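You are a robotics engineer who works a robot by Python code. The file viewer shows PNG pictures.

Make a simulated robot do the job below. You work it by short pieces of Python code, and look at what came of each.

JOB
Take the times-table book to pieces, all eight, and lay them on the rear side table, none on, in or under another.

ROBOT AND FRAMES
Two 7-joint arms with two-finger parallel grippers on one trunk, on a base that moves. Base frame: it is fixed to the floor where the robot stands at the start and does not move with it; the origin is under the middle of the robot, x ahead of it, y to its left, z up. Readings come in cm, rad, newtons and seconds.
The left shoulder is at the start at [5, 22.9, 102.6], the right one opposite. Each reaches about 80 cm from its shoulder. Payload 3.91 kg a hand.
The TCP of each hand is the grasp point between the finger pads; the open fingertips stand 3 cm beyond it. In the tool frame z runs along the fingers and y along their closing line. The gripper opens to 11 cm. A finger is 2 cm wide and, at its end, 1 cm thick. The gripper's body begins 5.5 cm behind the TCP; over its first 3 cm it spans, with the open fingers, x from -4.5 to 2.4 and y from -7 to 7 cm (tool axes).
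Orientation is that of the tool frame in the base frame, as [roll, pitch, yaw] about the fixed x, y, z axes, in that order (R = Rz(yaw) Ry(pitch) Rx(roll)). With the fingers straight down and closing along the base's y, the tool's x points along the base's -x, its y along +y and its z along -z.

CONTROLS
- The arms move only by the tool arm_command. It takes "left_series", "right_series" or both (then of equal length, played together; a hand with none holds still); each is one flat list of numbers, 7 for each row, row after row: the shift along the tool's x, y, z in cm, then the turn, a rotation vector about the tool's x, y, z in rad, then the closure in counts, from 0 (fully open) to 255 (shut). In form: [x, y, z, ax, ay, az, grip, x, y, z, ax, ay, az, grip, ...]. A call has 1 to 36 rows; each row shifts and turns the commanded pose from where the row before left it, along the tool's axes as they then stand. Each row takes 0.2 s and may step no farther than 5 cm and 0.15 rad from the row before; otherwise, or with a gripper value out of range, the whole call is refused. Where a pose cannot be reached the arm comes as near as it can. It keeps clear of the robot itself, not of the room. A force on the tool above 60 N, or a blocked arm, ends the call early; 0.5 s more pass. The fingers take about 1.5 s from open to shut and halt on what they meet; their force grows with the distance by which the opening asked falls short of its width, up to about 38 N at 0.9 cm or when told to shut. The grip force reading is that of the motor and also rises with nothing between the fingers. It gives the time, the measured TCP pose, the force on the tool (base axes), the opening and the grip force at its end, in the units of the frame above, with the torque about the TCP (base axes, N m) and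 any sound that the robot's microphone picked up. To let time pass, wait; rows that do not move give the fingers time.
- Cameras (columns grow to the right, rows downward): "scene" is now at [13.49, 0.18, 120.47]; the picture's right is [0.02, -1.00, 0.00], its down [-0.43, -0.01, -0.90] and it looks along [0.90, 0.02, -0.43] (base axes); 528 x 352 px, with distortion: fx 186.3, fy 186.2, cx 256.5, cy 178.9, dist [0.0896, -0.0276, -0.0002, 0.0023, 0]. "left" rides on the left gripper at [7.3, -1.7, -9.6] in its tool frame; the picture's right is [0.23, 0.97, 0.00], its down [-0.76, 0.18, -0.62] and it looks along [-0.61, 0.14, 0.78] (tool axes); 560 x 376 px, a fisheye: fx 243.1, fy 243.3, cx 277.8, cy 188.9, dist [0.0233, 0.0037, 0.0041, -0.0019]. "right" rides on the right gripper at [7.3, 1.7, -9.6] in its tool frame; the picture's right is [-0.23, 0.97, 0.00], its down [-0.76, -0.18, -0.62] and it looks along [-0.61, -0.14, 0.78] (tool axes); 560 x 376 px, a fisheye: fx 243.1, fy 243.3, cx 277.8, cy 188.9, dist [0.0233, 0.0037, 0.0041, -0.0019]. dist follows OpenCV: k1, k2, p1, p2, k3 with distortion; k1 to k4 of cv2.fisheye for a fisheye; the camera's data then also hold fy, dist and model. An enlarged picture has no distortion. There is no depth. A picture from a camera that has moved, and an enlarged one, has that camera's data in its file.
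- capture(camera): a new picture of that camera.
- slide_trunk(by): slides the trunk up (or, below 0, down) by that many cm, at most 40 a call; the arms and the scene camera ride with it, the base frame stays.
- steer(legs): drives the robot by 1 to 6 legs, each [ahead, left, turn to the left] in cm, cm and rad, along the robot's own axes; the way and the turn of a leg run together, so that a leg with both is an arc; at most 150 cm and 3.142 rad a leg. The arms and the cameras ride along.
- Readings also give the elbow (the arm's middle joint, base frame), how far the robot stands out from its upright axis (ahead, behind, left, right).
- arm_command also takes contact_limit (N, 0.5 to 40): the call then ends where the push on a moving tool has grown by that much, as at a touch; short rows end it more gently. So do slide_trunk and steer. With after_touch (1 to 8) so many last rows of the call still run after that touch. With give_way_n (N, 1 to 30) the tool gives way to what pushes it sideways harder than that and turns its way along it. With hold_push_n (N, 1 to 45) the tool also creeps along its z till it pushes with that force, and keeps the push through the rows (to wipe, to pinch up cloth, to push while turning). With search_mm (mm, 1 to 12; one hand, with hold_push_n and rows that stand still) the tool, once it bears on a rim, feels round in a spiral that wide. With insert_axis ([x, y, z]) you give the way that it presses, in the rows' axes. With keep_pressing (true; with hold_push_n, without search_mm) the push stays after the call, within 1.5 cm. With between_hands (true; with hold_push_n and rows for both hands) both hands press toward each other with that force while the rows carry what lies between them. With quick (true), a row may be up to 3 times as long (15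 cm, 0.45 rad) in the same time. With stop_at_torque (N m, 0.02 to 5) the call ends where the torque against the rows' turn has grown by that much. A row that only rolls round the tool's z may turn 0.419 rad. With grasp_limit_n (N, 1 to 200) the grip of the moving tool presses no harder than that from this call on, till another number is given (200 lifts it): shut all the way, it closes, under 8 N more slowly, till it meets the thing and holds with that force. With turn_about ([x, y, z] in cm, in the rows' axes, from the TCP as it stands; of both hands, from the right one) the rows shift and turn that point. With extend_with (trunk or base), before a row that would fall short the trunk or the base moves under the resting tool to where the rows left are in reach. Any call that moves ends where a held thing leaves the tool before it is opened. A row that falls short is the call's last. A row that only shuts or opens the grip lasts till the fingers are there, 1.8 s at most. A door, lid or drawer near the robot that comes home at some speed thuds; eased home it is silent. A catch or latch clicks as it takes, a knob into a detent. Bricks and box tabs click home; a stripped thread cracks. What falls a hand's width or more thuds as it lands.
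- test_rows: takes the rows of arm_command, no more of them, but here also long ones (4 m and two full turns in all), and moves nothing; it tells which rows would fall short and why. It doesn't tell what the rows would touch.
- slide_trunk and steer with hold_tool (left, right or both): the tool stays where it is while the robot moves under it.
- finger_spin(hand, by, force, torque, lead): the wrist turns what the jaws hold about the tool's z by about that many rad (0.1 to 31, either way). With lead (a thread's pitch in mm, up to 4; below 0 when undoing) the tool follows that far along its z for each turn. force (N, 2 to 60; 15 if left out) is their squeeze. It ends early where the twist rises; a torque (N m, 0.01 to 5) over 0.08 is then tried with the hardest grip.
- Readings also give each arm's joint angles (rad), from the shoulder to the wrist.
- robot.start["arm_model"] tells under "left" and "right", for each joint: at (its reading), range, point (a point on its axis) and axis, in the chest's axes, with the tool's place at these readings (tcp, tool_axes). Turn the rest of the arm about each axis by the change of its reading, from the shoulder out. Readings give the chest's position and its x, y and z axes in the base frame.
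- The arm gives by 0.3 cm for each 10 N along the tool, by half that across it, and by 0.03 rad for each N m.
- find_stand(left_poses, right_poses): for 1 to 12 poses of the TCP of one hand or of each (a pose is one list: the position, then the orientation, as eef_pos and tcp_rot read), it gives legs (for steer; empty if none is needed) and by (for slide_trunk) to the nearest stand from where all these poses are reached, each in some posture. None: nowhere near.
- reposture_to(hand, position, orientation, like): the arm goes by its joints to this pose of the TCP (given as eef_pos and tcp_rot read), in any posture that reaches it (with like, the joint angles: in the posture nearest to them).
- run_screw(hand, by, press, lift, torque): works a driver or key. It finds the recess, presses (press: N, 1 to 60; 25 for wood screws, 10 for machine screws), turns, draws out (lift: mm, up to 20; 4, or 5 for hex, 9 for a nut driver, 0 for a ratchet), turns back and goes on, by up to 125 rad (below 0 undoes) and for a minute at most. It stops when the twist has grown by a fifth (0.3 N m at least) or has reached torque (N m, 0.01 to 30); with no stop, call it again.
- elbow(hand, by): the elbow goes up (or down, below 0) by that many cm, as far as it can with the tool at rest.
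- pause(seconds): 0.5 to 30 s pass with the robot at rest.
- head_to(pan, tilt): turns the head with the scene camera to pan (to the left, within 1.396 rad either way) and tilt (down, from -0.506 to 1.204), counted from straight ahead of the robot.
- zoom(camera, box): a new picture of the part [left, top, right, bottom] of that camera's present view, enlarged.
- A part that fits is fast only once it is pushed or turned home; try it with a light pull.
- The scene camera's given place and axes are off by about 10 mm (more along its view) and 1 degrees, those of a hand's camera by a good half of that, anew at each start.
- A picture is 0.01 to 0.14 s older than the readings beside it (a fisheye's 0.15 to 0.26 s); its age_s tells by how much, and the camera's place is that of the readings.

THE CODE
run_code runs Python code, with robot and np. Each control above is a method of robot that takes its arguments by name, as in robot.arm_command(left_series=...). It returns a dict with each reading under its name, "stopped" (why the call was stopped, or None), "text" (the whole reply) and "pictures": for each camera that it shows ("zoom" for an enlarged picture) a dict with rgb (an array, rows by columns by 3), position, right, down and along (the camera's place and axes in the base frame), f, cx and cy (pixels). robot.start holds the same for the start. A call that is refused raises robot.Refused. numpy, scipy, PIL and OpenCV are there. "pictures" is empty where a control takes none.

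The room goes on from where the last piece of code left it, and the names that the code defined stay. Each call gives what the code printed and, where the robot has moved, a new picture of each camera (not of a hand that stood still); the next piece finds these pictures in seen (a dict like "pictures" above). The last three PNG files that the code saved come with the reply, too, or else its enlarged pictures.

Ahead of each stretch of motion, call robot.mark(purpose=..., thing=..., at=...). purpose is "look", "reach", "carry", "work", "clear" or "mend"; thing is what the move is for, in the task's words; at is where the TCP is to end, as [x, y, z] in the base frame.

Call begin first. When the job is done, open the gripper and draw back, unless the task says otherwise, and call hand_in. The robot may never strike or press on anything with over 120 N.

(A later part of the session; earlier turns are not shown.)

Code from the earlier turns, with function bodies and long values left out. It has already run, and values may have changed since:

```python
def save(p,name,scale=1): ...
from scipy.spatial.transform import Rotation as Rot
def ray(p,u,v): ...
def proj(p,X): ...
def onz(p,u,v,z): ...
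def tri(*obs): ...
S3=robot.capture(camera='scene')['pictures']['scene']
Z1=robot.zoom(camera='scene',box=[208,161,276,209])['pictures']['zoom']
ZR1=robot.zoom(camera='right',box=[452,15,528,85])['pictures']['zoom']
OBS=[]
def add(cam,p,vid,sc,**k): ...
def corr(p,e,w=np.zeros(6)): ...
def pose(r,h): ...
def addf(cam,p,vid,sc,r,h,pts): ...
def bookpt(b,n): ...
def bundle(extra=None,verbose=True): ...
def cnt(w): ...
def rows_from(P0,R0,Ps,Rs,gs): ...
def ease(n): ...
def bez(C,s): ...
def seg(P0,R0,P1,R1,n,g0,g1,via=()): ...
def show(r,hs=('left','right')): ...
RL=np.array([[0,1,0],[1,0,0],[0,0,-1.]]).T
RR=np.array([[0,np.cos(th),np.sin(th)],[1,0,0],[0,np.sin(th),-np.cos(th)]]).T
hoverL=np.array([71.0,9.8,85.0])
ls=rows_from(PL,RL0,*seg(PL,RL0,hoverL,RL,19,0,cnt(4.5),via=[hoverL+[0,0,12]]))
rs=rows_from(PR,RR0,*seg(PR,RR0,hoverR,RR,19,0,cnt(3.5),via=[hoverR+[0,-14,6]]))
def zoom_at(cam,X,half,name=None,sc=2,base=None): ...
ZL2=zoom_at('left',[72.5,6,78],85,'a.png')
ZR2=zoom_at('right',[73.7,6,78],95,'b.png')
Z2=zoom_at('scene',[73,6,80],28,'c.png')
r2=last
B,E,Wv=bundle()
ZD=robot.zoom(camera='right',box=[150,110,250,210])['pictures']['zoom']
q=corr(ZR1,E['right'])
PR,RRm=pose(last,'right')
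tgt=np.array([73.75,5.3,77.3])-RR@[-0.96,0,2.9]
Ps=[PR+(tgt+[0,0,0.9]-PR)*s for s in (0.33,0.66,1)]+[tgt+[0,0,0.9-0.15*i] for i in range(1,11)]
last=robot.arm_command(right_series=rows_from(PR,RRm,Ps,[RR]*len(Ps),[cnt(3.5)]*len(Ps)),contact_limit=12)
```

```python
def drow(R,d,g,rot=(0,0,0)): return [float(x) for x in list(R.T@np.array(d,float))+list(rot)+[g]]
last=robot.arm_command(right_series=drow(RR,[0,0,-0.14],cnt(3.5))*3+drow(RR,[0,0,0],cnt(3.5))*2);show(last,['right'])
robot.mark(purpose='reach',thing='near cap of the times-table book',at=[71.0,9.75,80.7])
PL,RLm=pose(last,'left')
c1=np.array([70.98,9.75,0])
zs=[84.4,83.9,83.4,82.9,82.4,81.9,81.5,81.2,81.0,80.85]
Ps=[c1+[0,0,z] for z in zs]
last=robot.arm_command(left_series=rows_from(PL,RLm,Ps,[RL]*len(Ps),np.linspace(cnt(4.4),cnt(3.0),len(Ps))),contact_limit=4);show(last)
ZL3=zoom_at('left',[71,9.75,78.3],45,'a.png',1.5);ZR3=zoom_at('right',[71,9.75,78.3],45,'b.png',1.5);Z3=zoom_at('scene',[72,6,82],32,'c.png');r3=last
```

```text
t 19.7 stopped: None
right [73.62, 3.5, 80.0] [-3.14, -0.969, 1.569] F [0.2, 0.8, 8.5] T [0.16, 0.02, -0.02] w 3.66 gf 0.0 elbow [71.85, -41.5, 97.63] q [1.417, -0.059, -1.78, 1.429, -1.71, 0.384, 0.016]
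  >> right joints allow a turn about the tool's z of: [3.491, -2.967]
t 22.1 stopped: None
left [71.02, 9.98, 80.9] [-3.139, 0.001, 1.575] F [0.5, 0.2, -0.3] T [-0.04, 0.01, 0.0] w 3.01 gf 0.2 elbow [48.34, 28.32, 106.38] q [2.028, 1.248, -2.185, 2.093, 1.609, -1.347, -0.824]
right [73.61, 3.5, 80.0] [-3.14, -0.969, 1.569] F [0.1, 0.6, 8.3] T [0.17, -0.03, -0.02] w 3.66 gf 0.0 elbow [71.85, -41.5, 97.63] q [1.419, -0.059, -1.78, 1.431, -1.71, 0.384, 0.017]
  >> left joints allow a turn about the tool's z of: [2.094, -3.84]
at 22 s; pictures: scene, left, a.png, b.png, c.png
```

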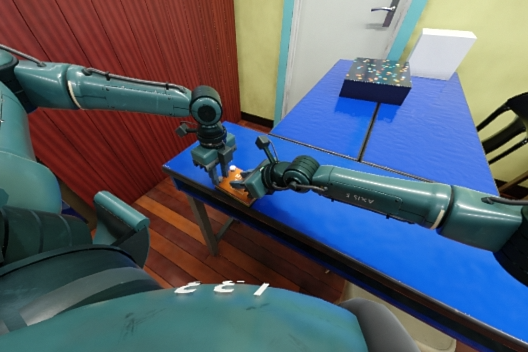

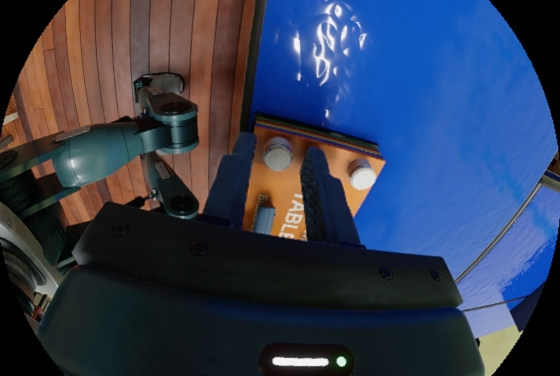

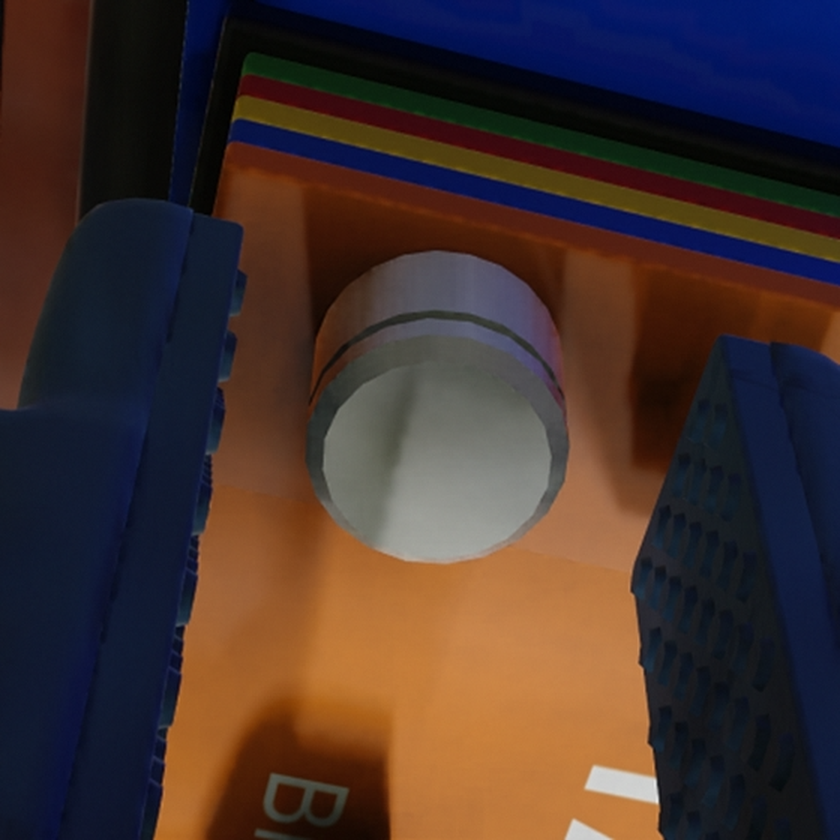

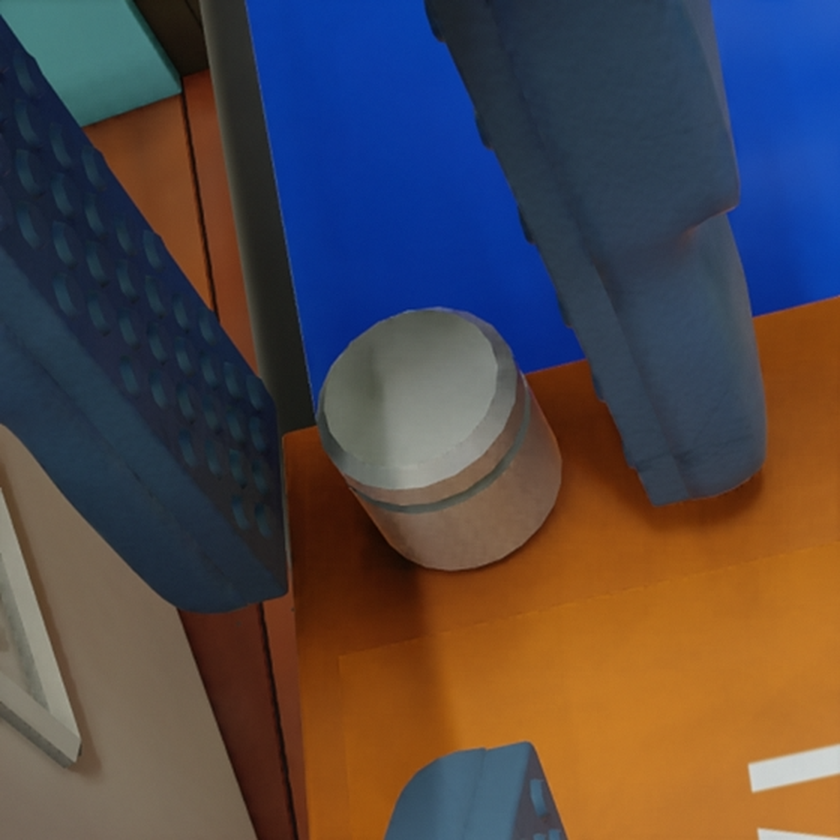

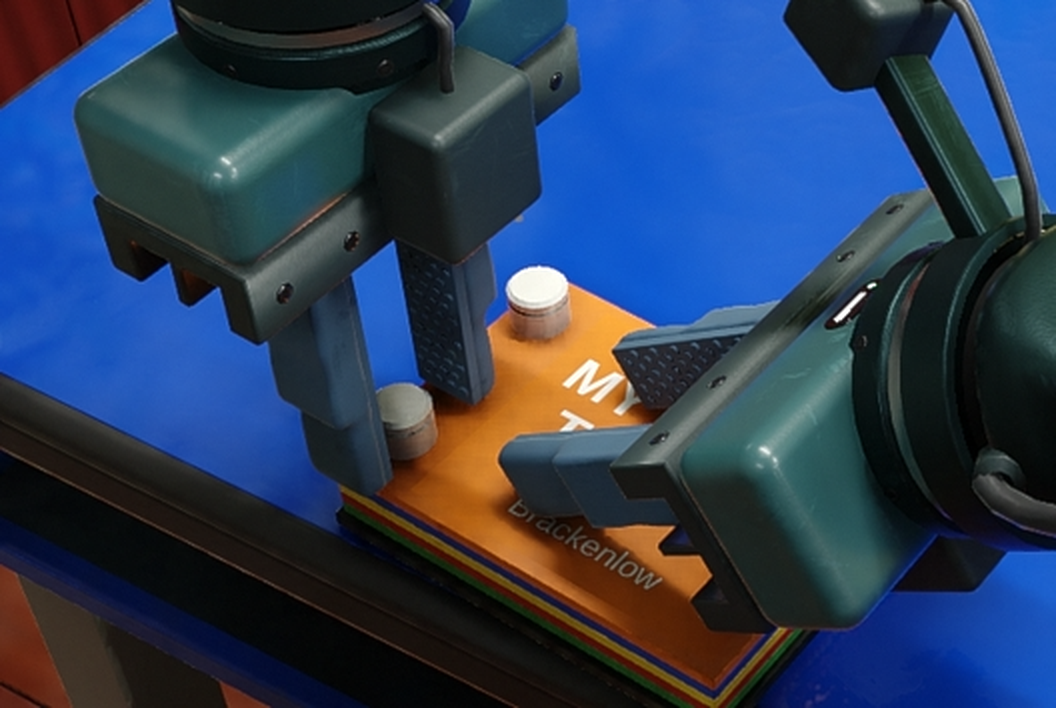

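```python
def intool(r,h,X):
    P,R=pose(r,h);return R.T@(np.array(X)-P)
ql=corr(ZL3,E['left'],Wv['l2']);qr=corr(ZR3,E['right'],Wv['r2']);qs=corr(Z3,E['scene'],Wv['s1'])
print('cap',tri((ql,437/1.5,461/1.5),(qr,411/1.5,388/1.5),(qs,402/2,405/2)))
print('finger(-1,1)',tri((ql,630/1.5,586/1.5),(qr,651/1.5,507/1.5),(qs,472/2,406/2)))
print('finger(1,1)',tri((ql,719/1.5,335/1.5),(qs,417/2,381/2)))
print('finger(1,-1)',tri((ql,243/1.5,224/1.5),(qr,277/1.5,402/1.5)))
print('NL',tri((ql,224/1.5,165/1.5),(qr,284/1.5,435/1.5)))
print('C2',onz(qs,537/2,286/2,78.93))
print('tool',intool(r3,'left',onz(corr(ZL3,E['left']),437/1.5,461/1.5,78.82)))
```

```text
cap (array([71.02,  9.7 , 78.97]), [0.17, 0.14, 0.08])
finger(-1,1) (array([72.64,  8.68, 78.22]), [0.21, 0.09, 0.14])
finger(1,1) (array([72.72, 10.65, 77.96]), [0.19, 0.19])
finger(1,-1) (array([69.54, 10.63, 78.22]), [0.13, 0.13])
NL (array([69.35, 10.74, 77.66]), [0.13, 0.13])
C2 [76.52  9.68 78.93]
tool [-0.11  0.07  2.08]
at 22 s; pictures: none, as the robot has not moved
```

```python
robot.mark(purpose='work',thing='near cap of the times-table book',at=[70.95,9.9,83.0])
ls=drow(RL,[-0.05,0,-0.1],cnt(3.0))+drow(RL,[-0.05,0,-0.1],cnt(2.6))+drow(RL,[0,0,0],cnt(2.1))+drow(RL,[0,0,0],255)+drow(RL,[0,0,0],255)
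rs=drow(RR,[0,0.03,-0.35],cnt(3.5))*4+drow(RR,[0,0,0],cnt(3.5))
last=robot.arm_command(left_series=ls,right_series=rs);show(last)
if 1.2<last['left_grip_width']<2.1 and last['left_gripper_force']>20:
    last=robot.arm_command(left_series=drow(RL,[0,0,0.15],255)*10,contact_limit=18);show(last)
z=zoom_at('right',[71,9.75,78.3],55,'b.png',1.5);z=zoom_at('scene',[72,6,79],28,'c.png')
```

```text
t 23.3 stopped: None
left [70.93, 9.86, 80.7] [3.139, -0.002, 1.575] F [0.6, 0.4, 1.0] T [-0.02, 0.01, 0.03] w 1.58 gf 37.5 elbow [48.26, 28.19, 106.17] q [2.023, 1.25, -2.19, 2.094, 1.599, -1.34, -0.824]
right [73.67, 3.75, 79.78] [3.137, -1.005, 1.572] F [-1.2, -0.4, 31.3] T [0.57, 0.1, 0.04] w 3.66 gf 0.0 elbow [71.8, -41.61, 96.78] q [1.395, -0.059, -1.777, 1.417, -1.71, 0.353, -0.009]
  >> left joints allow a turn about the tool's z of: [2.094, -3.84]
  >> right joints allow a turn about the tool's z of: [3.491, -2.967]
t 26.5 stopped: None
left [71.0, 9.79, 82.29] [3.139, -0.002, 1.575] F [-0.2, 0.0, 0.4] T [0.01, -0.01, 0.01] w 1.58 gf 38.0 elbow [47.64, 28.42, 106.72] q [2.047, 1.257, -2.164, 2.096, 1.627, -1.381, -0.829]
right [73.7, 3.74, 79.78] [3.137, -1.005, 1.572] F [-0.5, -0.1, 30.2] T [0.61, 0.03, -0.01] w 3.66 gf 0.0 elbow [71.8, -41.61, 96.78] q [1.395, -0.059, -1.777, 1.417, -1.71, 0.351, -0.01]
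  >> left joints allow a turn about the tool's z of: [2.094, -3.84]
  >> heard: pop
at 26 s; pictures: scene, left, b.png, c.png
```

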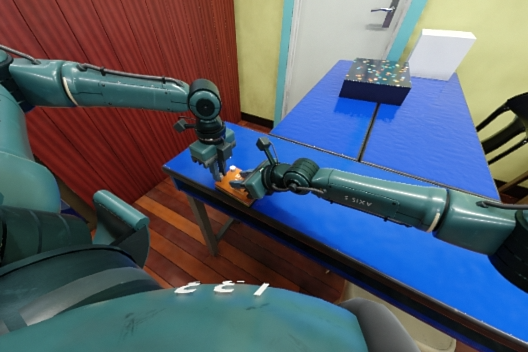

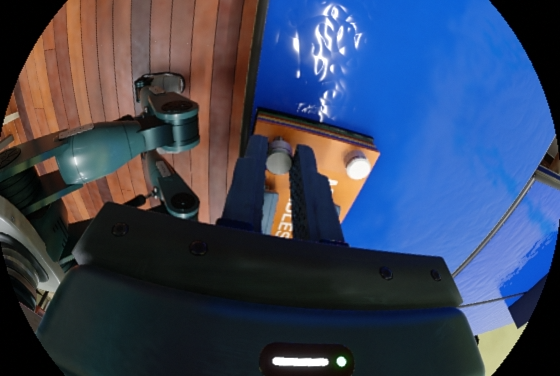

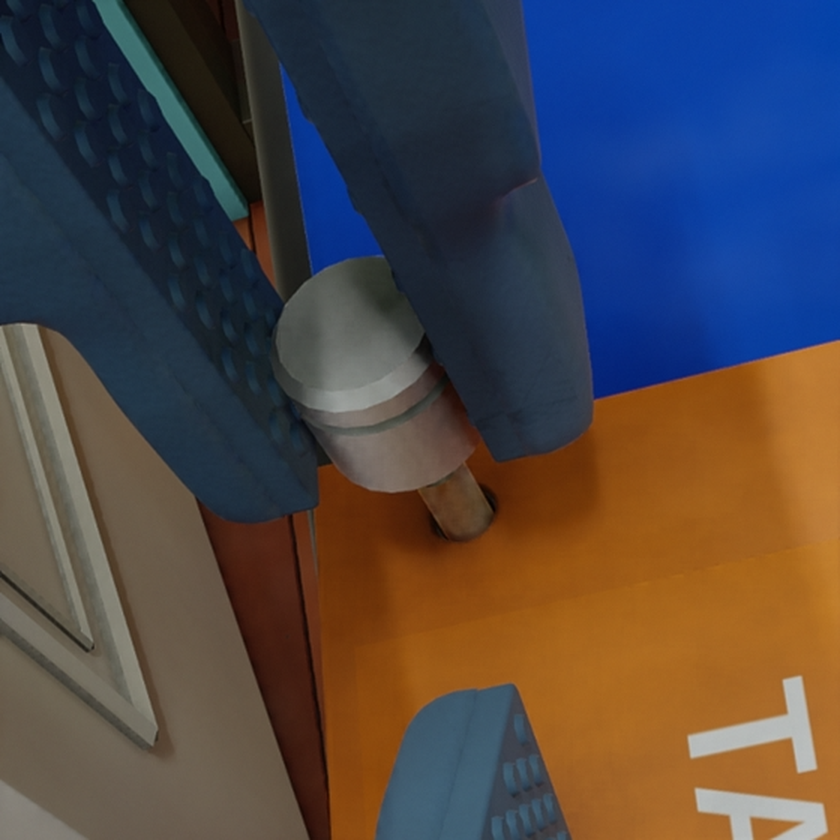

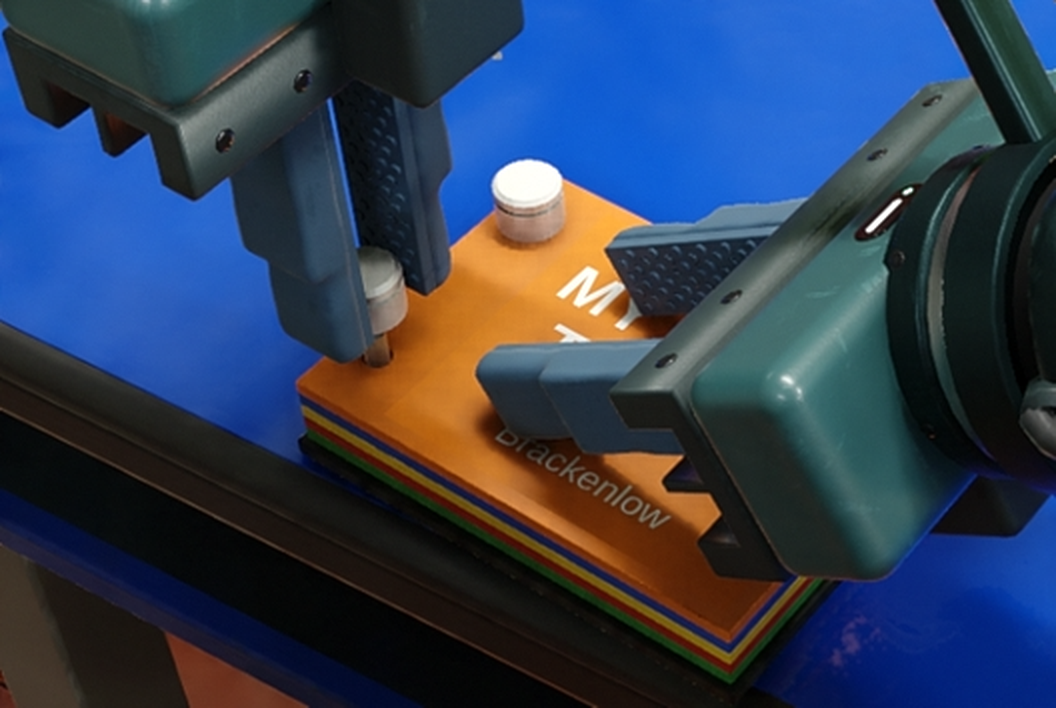

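```python
robot.mark(purpose='carry',thing='near cap of the times-table book',at=[78.5,23,78.4])
last=robot.arm_command(left_series=drow(RL,[0,0,0.5],255)*4);show(last,['left'])
ZL4=zoom_at('left',[71,9.75,79.3],55,'a.png',1.5);ZR4=zoom_at('right',[71,9.75,79.3],55,'b.png',1.5);Z4=zoom_at('scene',[72,6,79],28,'c.png');r4=last
qs=corr(S3,E['scene'],Wv['s1'])
print([onz(qs,u/2,v/2,75.3) for u,v in [(328,331),(452,243),(500,419),(1000,702),(1054,425),(720,322)]])
```

```text
t 27.7 stopped: None
left [71.01, 9.84, 84.09] [3.139, -0.002, 1.575] F [0.9, -0.1, 0.2] T [0.0, -0.01, -0.03] w 1.58 gf 38.0 elbow [47.74, 28.49, 107.09] q [2.079, 1.262, -2.131, 2.098, 1.665, -1.435, -0.834]
  >> left joints allow a turn about the tool's z of: [2.094, -3.84]
[array([67.07, 31.61, 75.3 ]), array([100.83,  33.98,  75.3 ]), array([69.03, -2.16, 75.3 ]), array([ 70.15, -51.44,  75.3 ]), array([109.18, -60.3 ,  75.3 ]), array([106.65, -21.1 ,  75.3 ])]
at 28 s; pictures: scene, left, a.png, b.png, c.png
```

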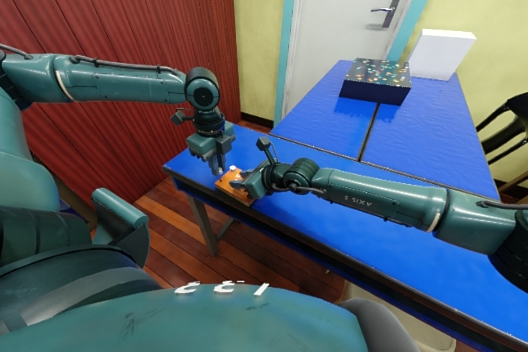

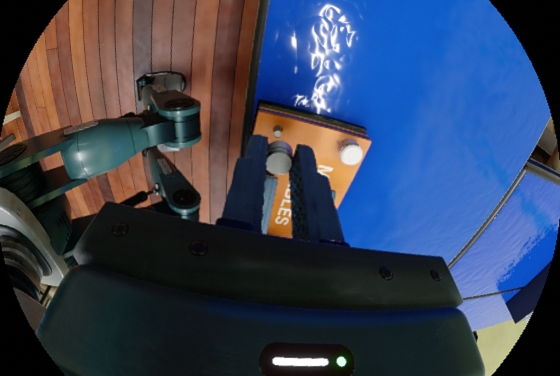

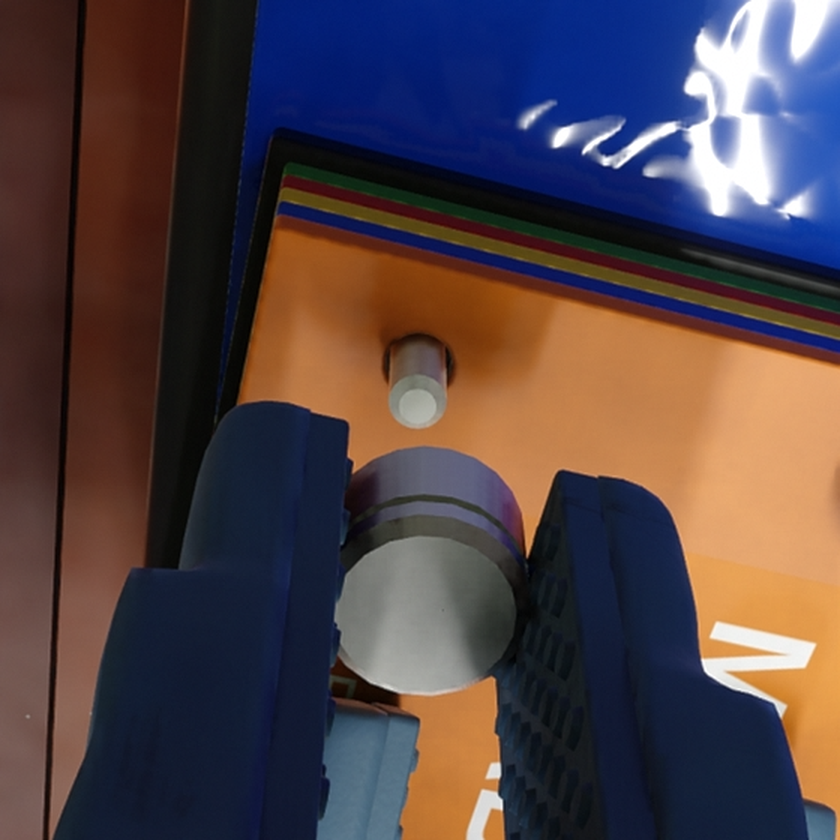

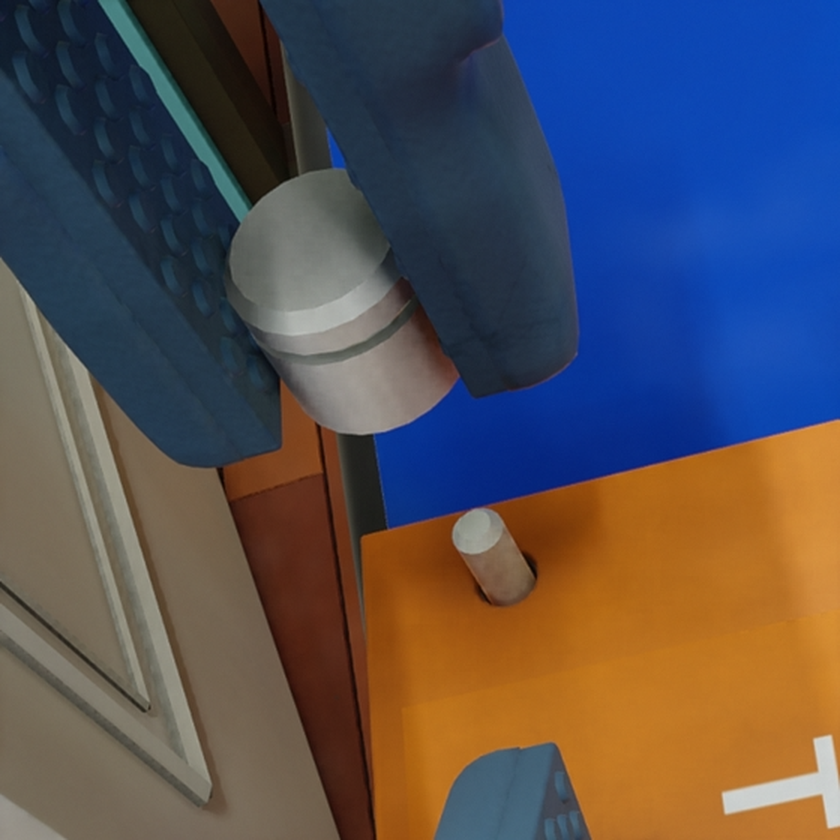

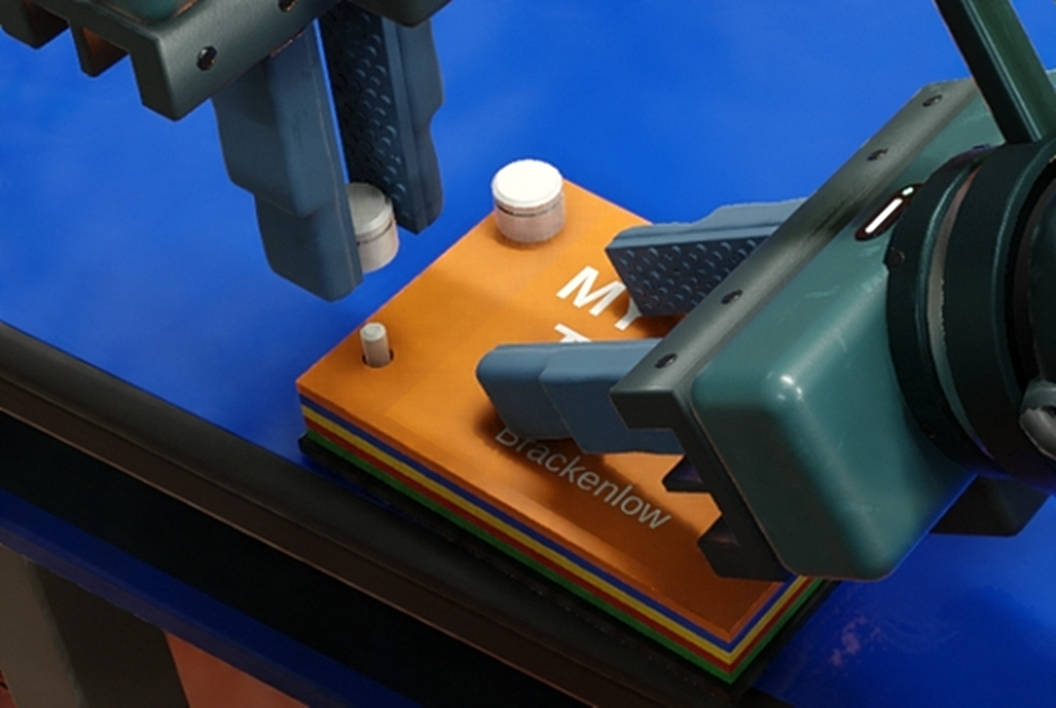

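```python
def move(h,P1,R1,n,g0,g1,via=(),pre=(),**kw):
    global last
    P0,R0=pose(last,h);Ps=[];Rs=[];gs=[];Pa=P0
    for d,g in pre: Pa=Pa+np.array(d,float);Ps.append(Pa);Rs.append(R0);gs.append(g)
    a,b,c=seg(Pa,R0,np.array(P1,float),R1,n,g0,g1,via)
    last=robot.arm_command(**{h+'_series':rows_from(P0,R0,Ps+a,Rs+b,gs+c)},**kw);show(last,[h]);return last
move('left',[78,23,79.2],RL,9,255,255,via=[[73,15,85],[78,23,84]])
if not last['stopped']:
    last=robot.arm_command(left_series=drow(RL,[0,0,-0.25],255)*2+drow(RL,[0,0,-0.12],255)*8,contact_limit=3);show(last,['left'])
z=zoom_at('scene',[78,23,77],20,'c.png')
```

```text
t 29.9 stopped: None
left [78.0, 22.88, 79.28] [-3.141, -0.002, 1.568] F [-0.3, -0.3, 1.0] T [0.0, 0.01, 0.02] w 1.58 gf 38.1 elbow [49.51, 27.75, 104.9] q [1.868, 1.229, -2.098, 1.564, 1.674, -1.328, -1.333]
  >> left joints allow a turn about the tool's z of: [1.571, -4.363]
t 32.3 stopped: stopped in row 10 (left hand): the force on the tool changed by as much as was asked; the commanded pose now lies on the row's line, as far along as the tool got
left [78.1, 23.06, 78.2] [-3.141, 0.0, 1.568] F [-0.1, -0.6, 2.6] T [0.0, 0.01, 0.01] w 1.58 gf 37.8 elbow [49.61, 27.82, 105.26] q [1.841, 1.222, -2.098, 1.553, 1.672, -1.302, -1.337]
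  >> left joints allow a turn about the tool's z of: [1.571, -4.363]
  >> stopped in row 10 (left hand): the force on the tool changed by as much as was asked; the commanded pose now lies on the row's line, as far along as the tool got
at 32 s; pictures: scene, left, c.png
```

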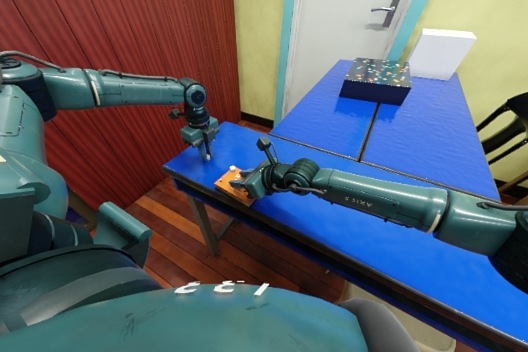

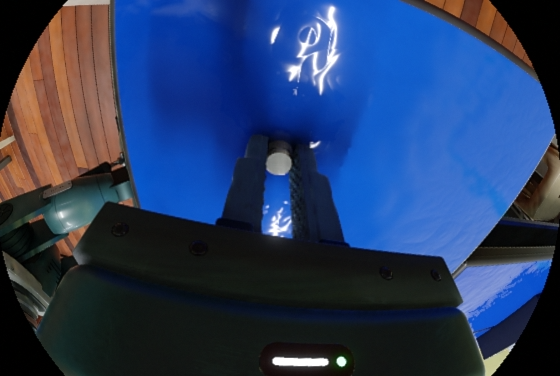

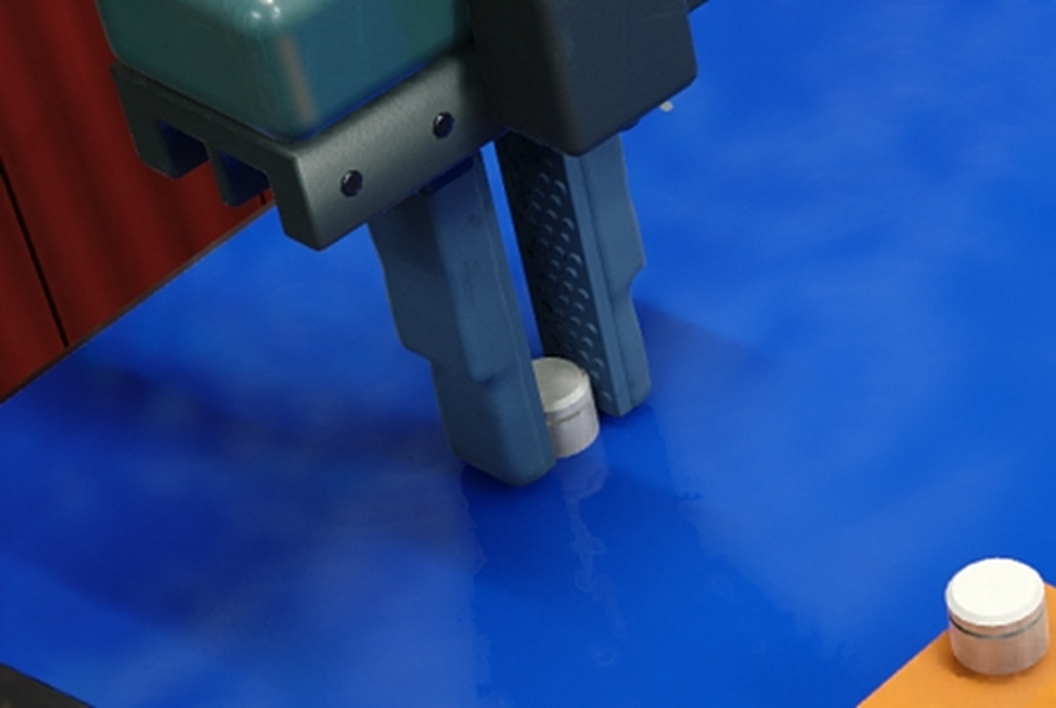

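```python
robot.mark(purpose='clear',thing='near cap of the times-table book',at=[78.1,23,80.2])
last=robot.arm_command(left_series=drow(RL,[0,0,0],cnt(3.2)));
robot.mark(purpose='reach',thing='far cap of the times-table book',at=[76.5,9.85,80.7])
move('left',[76.5,9.85,82.5],RL,9,cnt(3.2),cnt(3.2),via=[[78,22,85.5],[76.5,10.5,86]],pre=[([0,0,0.6],cnt(3.2)),([0,0,1.2],cnt(3.2))])
ZL5=zoom_at('left',[76.5,9.75,78.5],50,'a.png',1.5);ZR5=zoom_at('right',[76.5,9.75,79],50,'b.png',1.5);r5=last
```

```text
t 36.0 stopped: None
left [76.32, 9.78, 82.63] [-3.141, -0.002, 1.568] F [0.3, 0.3, 0.1] T [-0.01, -0.02, 0.0] w 3.18 gf 0.1 elbow [51.87, 26.79, 106.89] q [1.92, 1.122, -2.033, 1.895, 1.667, -1.388, -0.899]
  >> left joints allow a turn about the tool's z of: [2.094, -3.84]
at 36 s; pictures: scene, left, a.png, b.png
```

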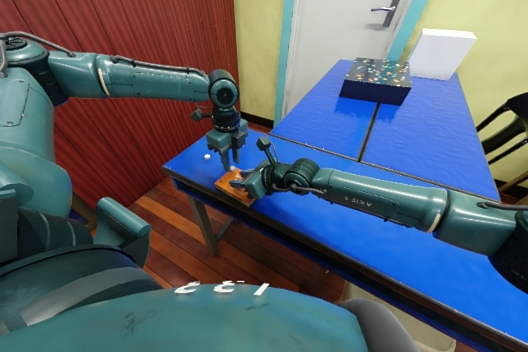

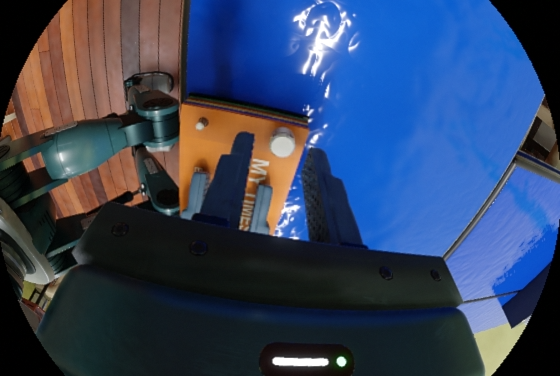

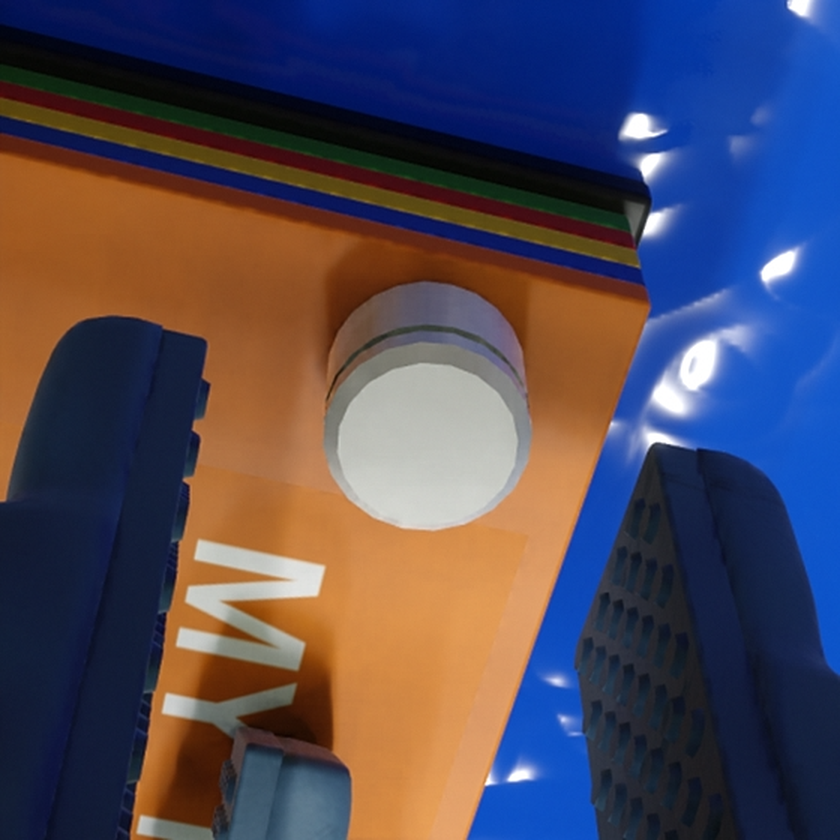

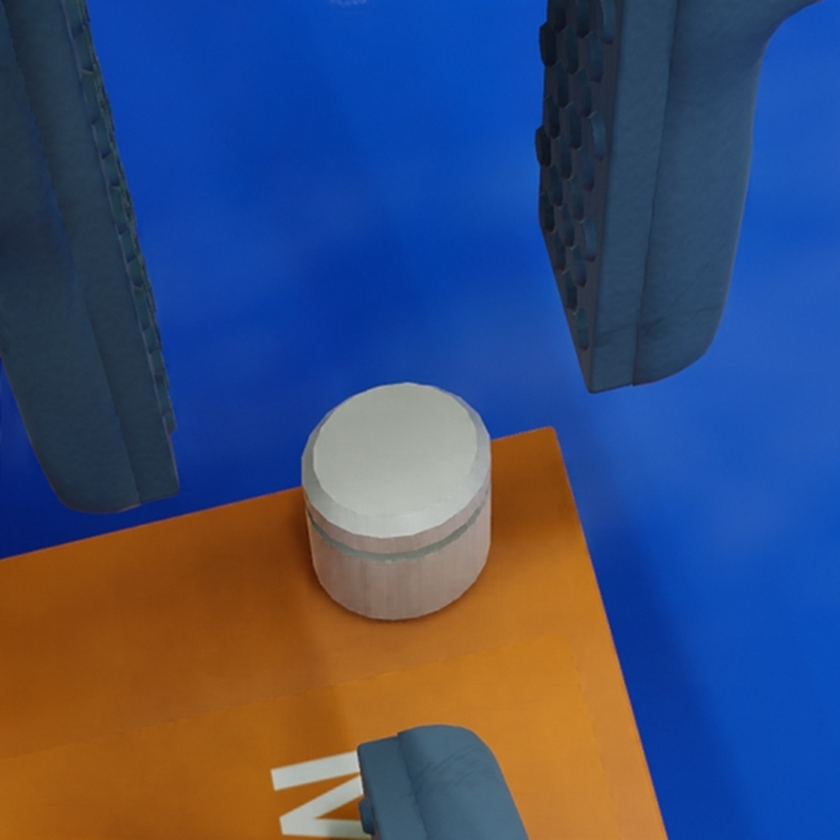

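```python
d=intool(r5,'left',onz(corr(ZL5,E['left']),428/1.5,447/1.5,78.82));print(d)
assert abs(d[0])<0.5 and abs(d[1])<0.5
dz=last['left_eef_pos'][2]-80.72
ls=[]
for i,f in enumerate([.25,.25,.2,.15,.1,.05]): ls+=[float(d[0]/3*(i<3)),float(d[1]/3*(i<3)),dz*f,0,0,0,cnt(3.2-0.15*i)]
last=robot.arm_command(left_series=ls,contact_limit=4);show(last,['left'])
robot.mark(purpose='work',thing='far cap of the times-table book',at=[76.5,9.8,82.5])
last=robot.arm_command(left_series=drow(RL,[0,0,0],255));show(last,['left'])
if 1.2<last['left_grip_width']<2.1 and last['left_gripper_force']>20:
    last=robot.arm_command(left_series=drow(RL,[0,0,0.15],255)*6+drow(RL,[0,0,0.35],255)*3,contact_limit=20);show(last)
z=zoom_at('right',[76.5,9.75,79],55,'b.png',1.5)
```

```text
[0.08 0.24 3.81]
t 37.5 stopped: None
left [76.39, 9.88, 80.71] [-3.14, -0.001, 1.576] F [-0.9, -0.5, -0.5] T [-0.02, -0.04, 0.01] w 2.59 gf 0.0 elbow [52.43, 26.35, 106.2] q [1.874, 1.115, -2.044, 1.883, 1.639, -1.344, -0.892]
  >> left joints allow a turn about the tool's z of: [2.094, -3.84]
t 38.3 stopped: None
left [76.39, 9.88, 80.73] [-3.14, -0.001, 1.576] F [0.1, 0.2, -0.3] T [-0.01, -0.04, 0.02] w 1.6 gf 37.6 elbow [52.43, 26.35, 106.2] q [1.876, 1.115, -2.044, 1.885, 1.639, -1.344, -0.892]
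  >> left joints allow a turn about the tool's z of: [2.094, -3.84]
t 40.5 stopped: None
left [76.37, 9.96, 82.66] [-3.14, -0.001, 1.576] F [0.2, 0.4, -0.4] T [0.04, -0.02, 0.03] w 1.6 gf 37.8 elbow [51.98, 26.65, 106.71] q [1.906, 1.124, -2.016, 1.887, 1.665, -1.393, -0.899]
right [73.81, 3.76, 79.92] [3.135, -1.011, 1.574] F [0.3, 0.5, 4.2] T [0.12, 0.01, 0.04] w 3.66 gf 0.0 elbow [71.54, -41.45, 96.68] q [1.389, -0.056, -1.773, 1.419, -1.721, 0.347, -0.007]
  >> left joints allow a turn about the tool's z of: [2.094, -3.84]
  >> heard: pop
at 41 s; pictures: scene, left, b.png
```

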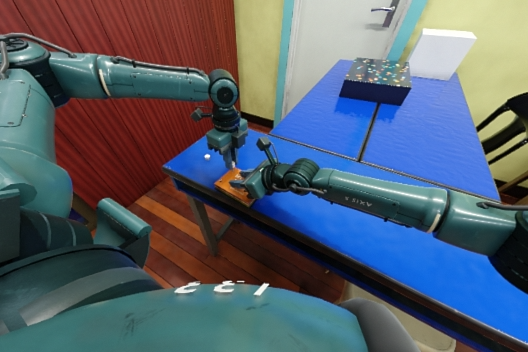

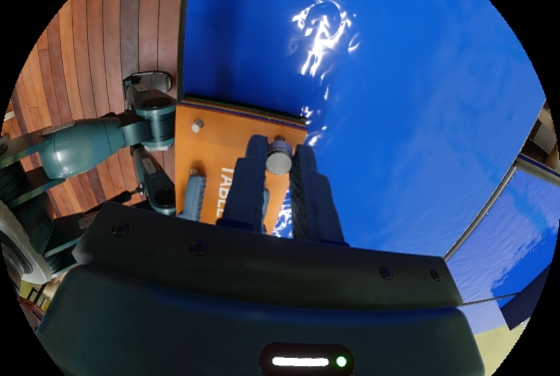

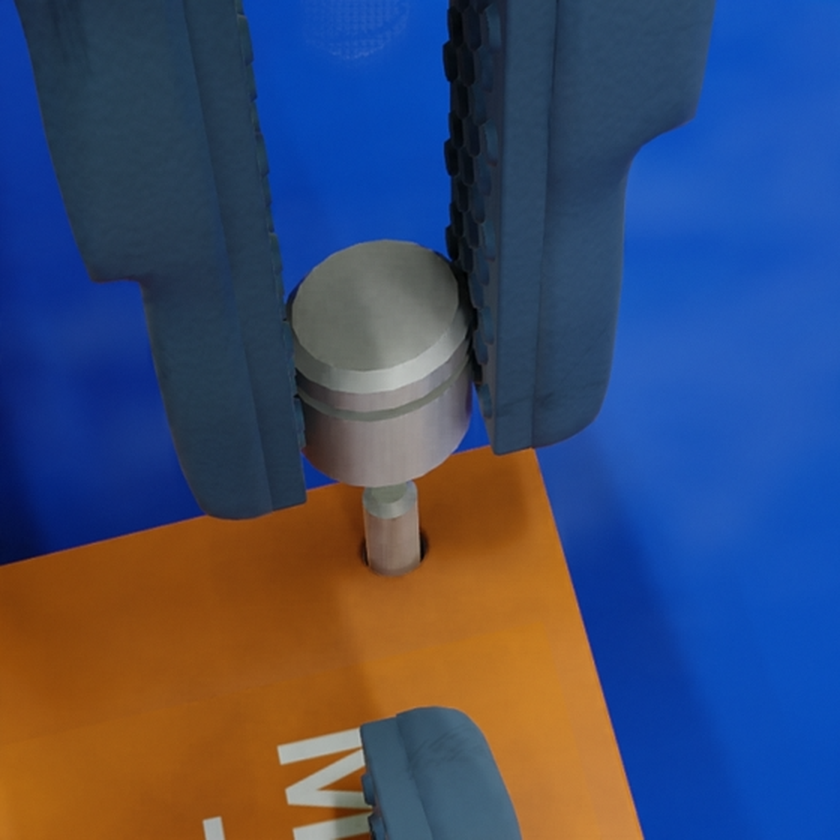

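```python
PL,RLm=pose(last,'left');PR,RRm=pose(last,'right')
th=np.radians(20)
Rrest=Rot.from_rotvec([0,0,0.3]).as_matrix()@np.array([[0,np.cos(th),np.sin(th)],[1,0,0],[0,np.sin(th),-np.cos(th)]]).T
n=14
a,b,c=seg(PL,RLm,np.array([78,17,78.9]),RL,n+2,255,255,via=[[76.6,11,85],[78,17,84]])
ls=rows_from(PL,RLm,a,b,c)
p1=PR+[0,0,0.8];p2=PR+[0,-0.2,2.2]
a,b,c=seg(p2,RRm,np.array([76,-46,94.]),Rrest,n,cnt(3.5),cnt(3.5),via=[p2+[0,-6,8]])
rs=rows_from(PR,RRm,[p1,p2]+a,[RRm,RRm]+b,[cnt(3.5)]*2+c)
t=robot.test_rows(left_series=ls,right_series=rs);print(t['text'])
if t['text'].startswith('every row'):
    robot.mark(purpose='carry',thing='far cap of the times-table book',at=[78,17,78.2])
    last=robot.arm_command(left_series=ls,right_series=rs);show(last)
    if not last['stopped']:
        last=robot.arm_command(left_series=drow(RL,[0,0,-0.25],255)*2+drow(RL,[0,0,-0.12],255)*7,contact_limit=3);show(last,['left'])
    Z6=zoom_at('scene',[73.7,5,77],24,'c.png')
```

```text
every row is in reach
t 44.2 stopped: None
left [78.29, 16.91, 78.79] [-3.141, 0.002, 1.568] F [0.2, -0.4, 0.6] T [-0.02, -0.01, 0.02] w 1.6 gf 38.1 elbow [50.79, 27.23, 105.25] q [1.838, 1.169, -2.066, 1.693, 1.648, -1.311, -1.141]
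right [76.13, -45.84, 94.25] [-3.138, -0.344, 1.873] F [0.1, -0.7, 0.9] T [0.02, -0.01, 0.01] w 3.66 gf 0.1 elbow [57.7, -73.43, 106.43] q [1.829, 1.131, -1.571, 1.934, -1.093, 1.56, -0.976]
  >> left joints allow a turn about the tool's z of: [1.745, -4.189]
  >> right joints allow a turn about the tool's z of: [4.014, -2.094]
t 45.8 stopped: stopped in row 6 (left hand): the force on the tool changed by as much as was asked; the commanded pose now lies on the row's line, as far along as the tool got
left [78.4, 16.91, 78.19] [-3.14, 0.002, 1.568] F [-1.0, -0.5, 0.2] T [-0.01, 0.0, 0.03] w 1.6 gf 37.9 elbow [51.15, 27.31, 105.11] q [1.82, 1.164, -2.068, 1.689, 1.642, -1.297, -1.14]
  >> left joints allow a turn about the tool's z of: [1.745, -4.014]
  >> stopped in row 6 (left hand): the force on the tool changed by as much as was asked; the commanded pose now lies on the row's line, as far along as the tool got
at 46 s; pictures: scene, right, left, c.png
```

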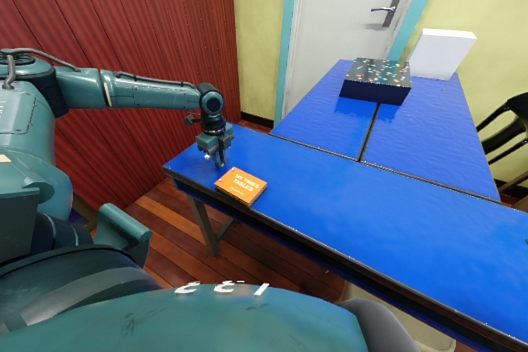

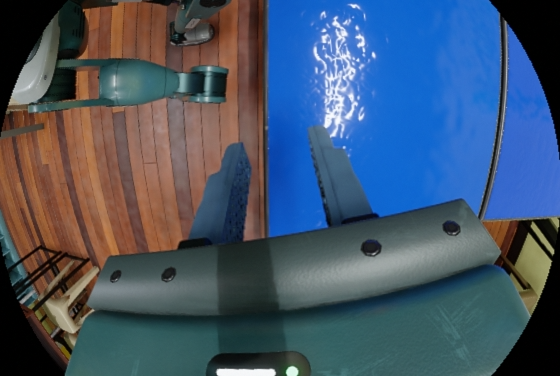

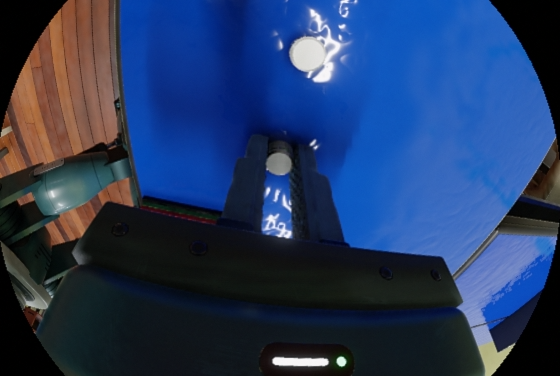

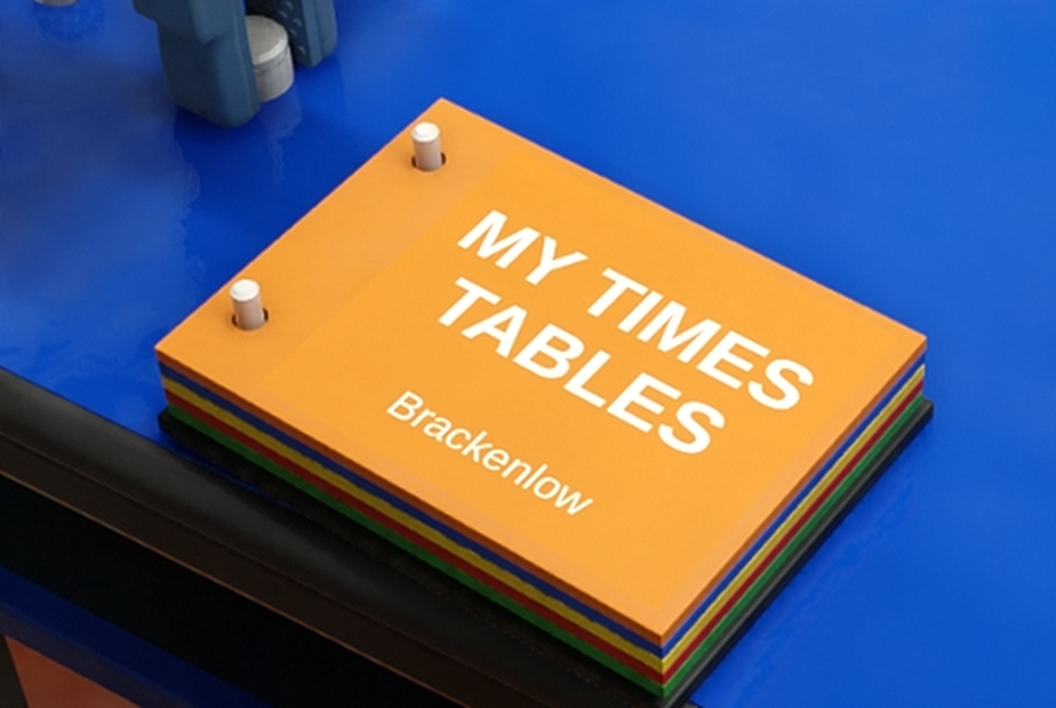

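```python
qs=corr(Z6,E['scene'],Wv['s1'])
C=np.array([onz(qs,u/2-.25,v/2-.25,77.62) for u,v in [(155,346),(661,640),(926,338),(441,97)]]);print(C,C.mean(0))
robot.mark(purpose='clear',thing='far cap of the times-table book',at=[78.4,16.9,80.2])
last=robot.arm_command(left_series=drow(RL,[0,0,0],cnt(3.4)))
robot.mark(purpose='reach',thing='orange cover of the times-table book',at=[73.7,5.0,80.2])
move('left',[73.75,5.0,81.2],RL,11,cnt(4.5),cnt(10.3),via=[[78,16,86],[73.75,5.0,87]],pre=[([0,0,0.6],cnt(3.9)),([0,0,1.2],cnt(4.5))])
ZL7=robot.zoom(camera='left',box=[160,30,410,220])['pictures']['zoom'];save(ZL7,'a.png',2);Z7=zoom_at('scene',[73.7,5,77.5],24,'c.png');r7=last
```

```text
[[69.26 10.78 77.62]
 [69.2  -1.7  77.62]
 [78.2  -1.65 77.62]
 [78.18 10.79 77.62]] [73.71  4.55 77.62]
t 49.4 stopped: None
left [73.61, 5.01, 81.1] [3.141, -0.001, 1.57] F [0.2, 0.1, -0.4] T [0.01, 0.0, 0.0] w 10.25 gf 0.1 elbow [53.3, 26.18, 106.45] q [1.869, 1.086, -2.012, 2.049, 1.613, -1.351, -0.7]
  >> left joints allow a turn about the tool's z of: [2.269, -3.665]
at 49 s; pictures: scene, left, a.png, c.png
```

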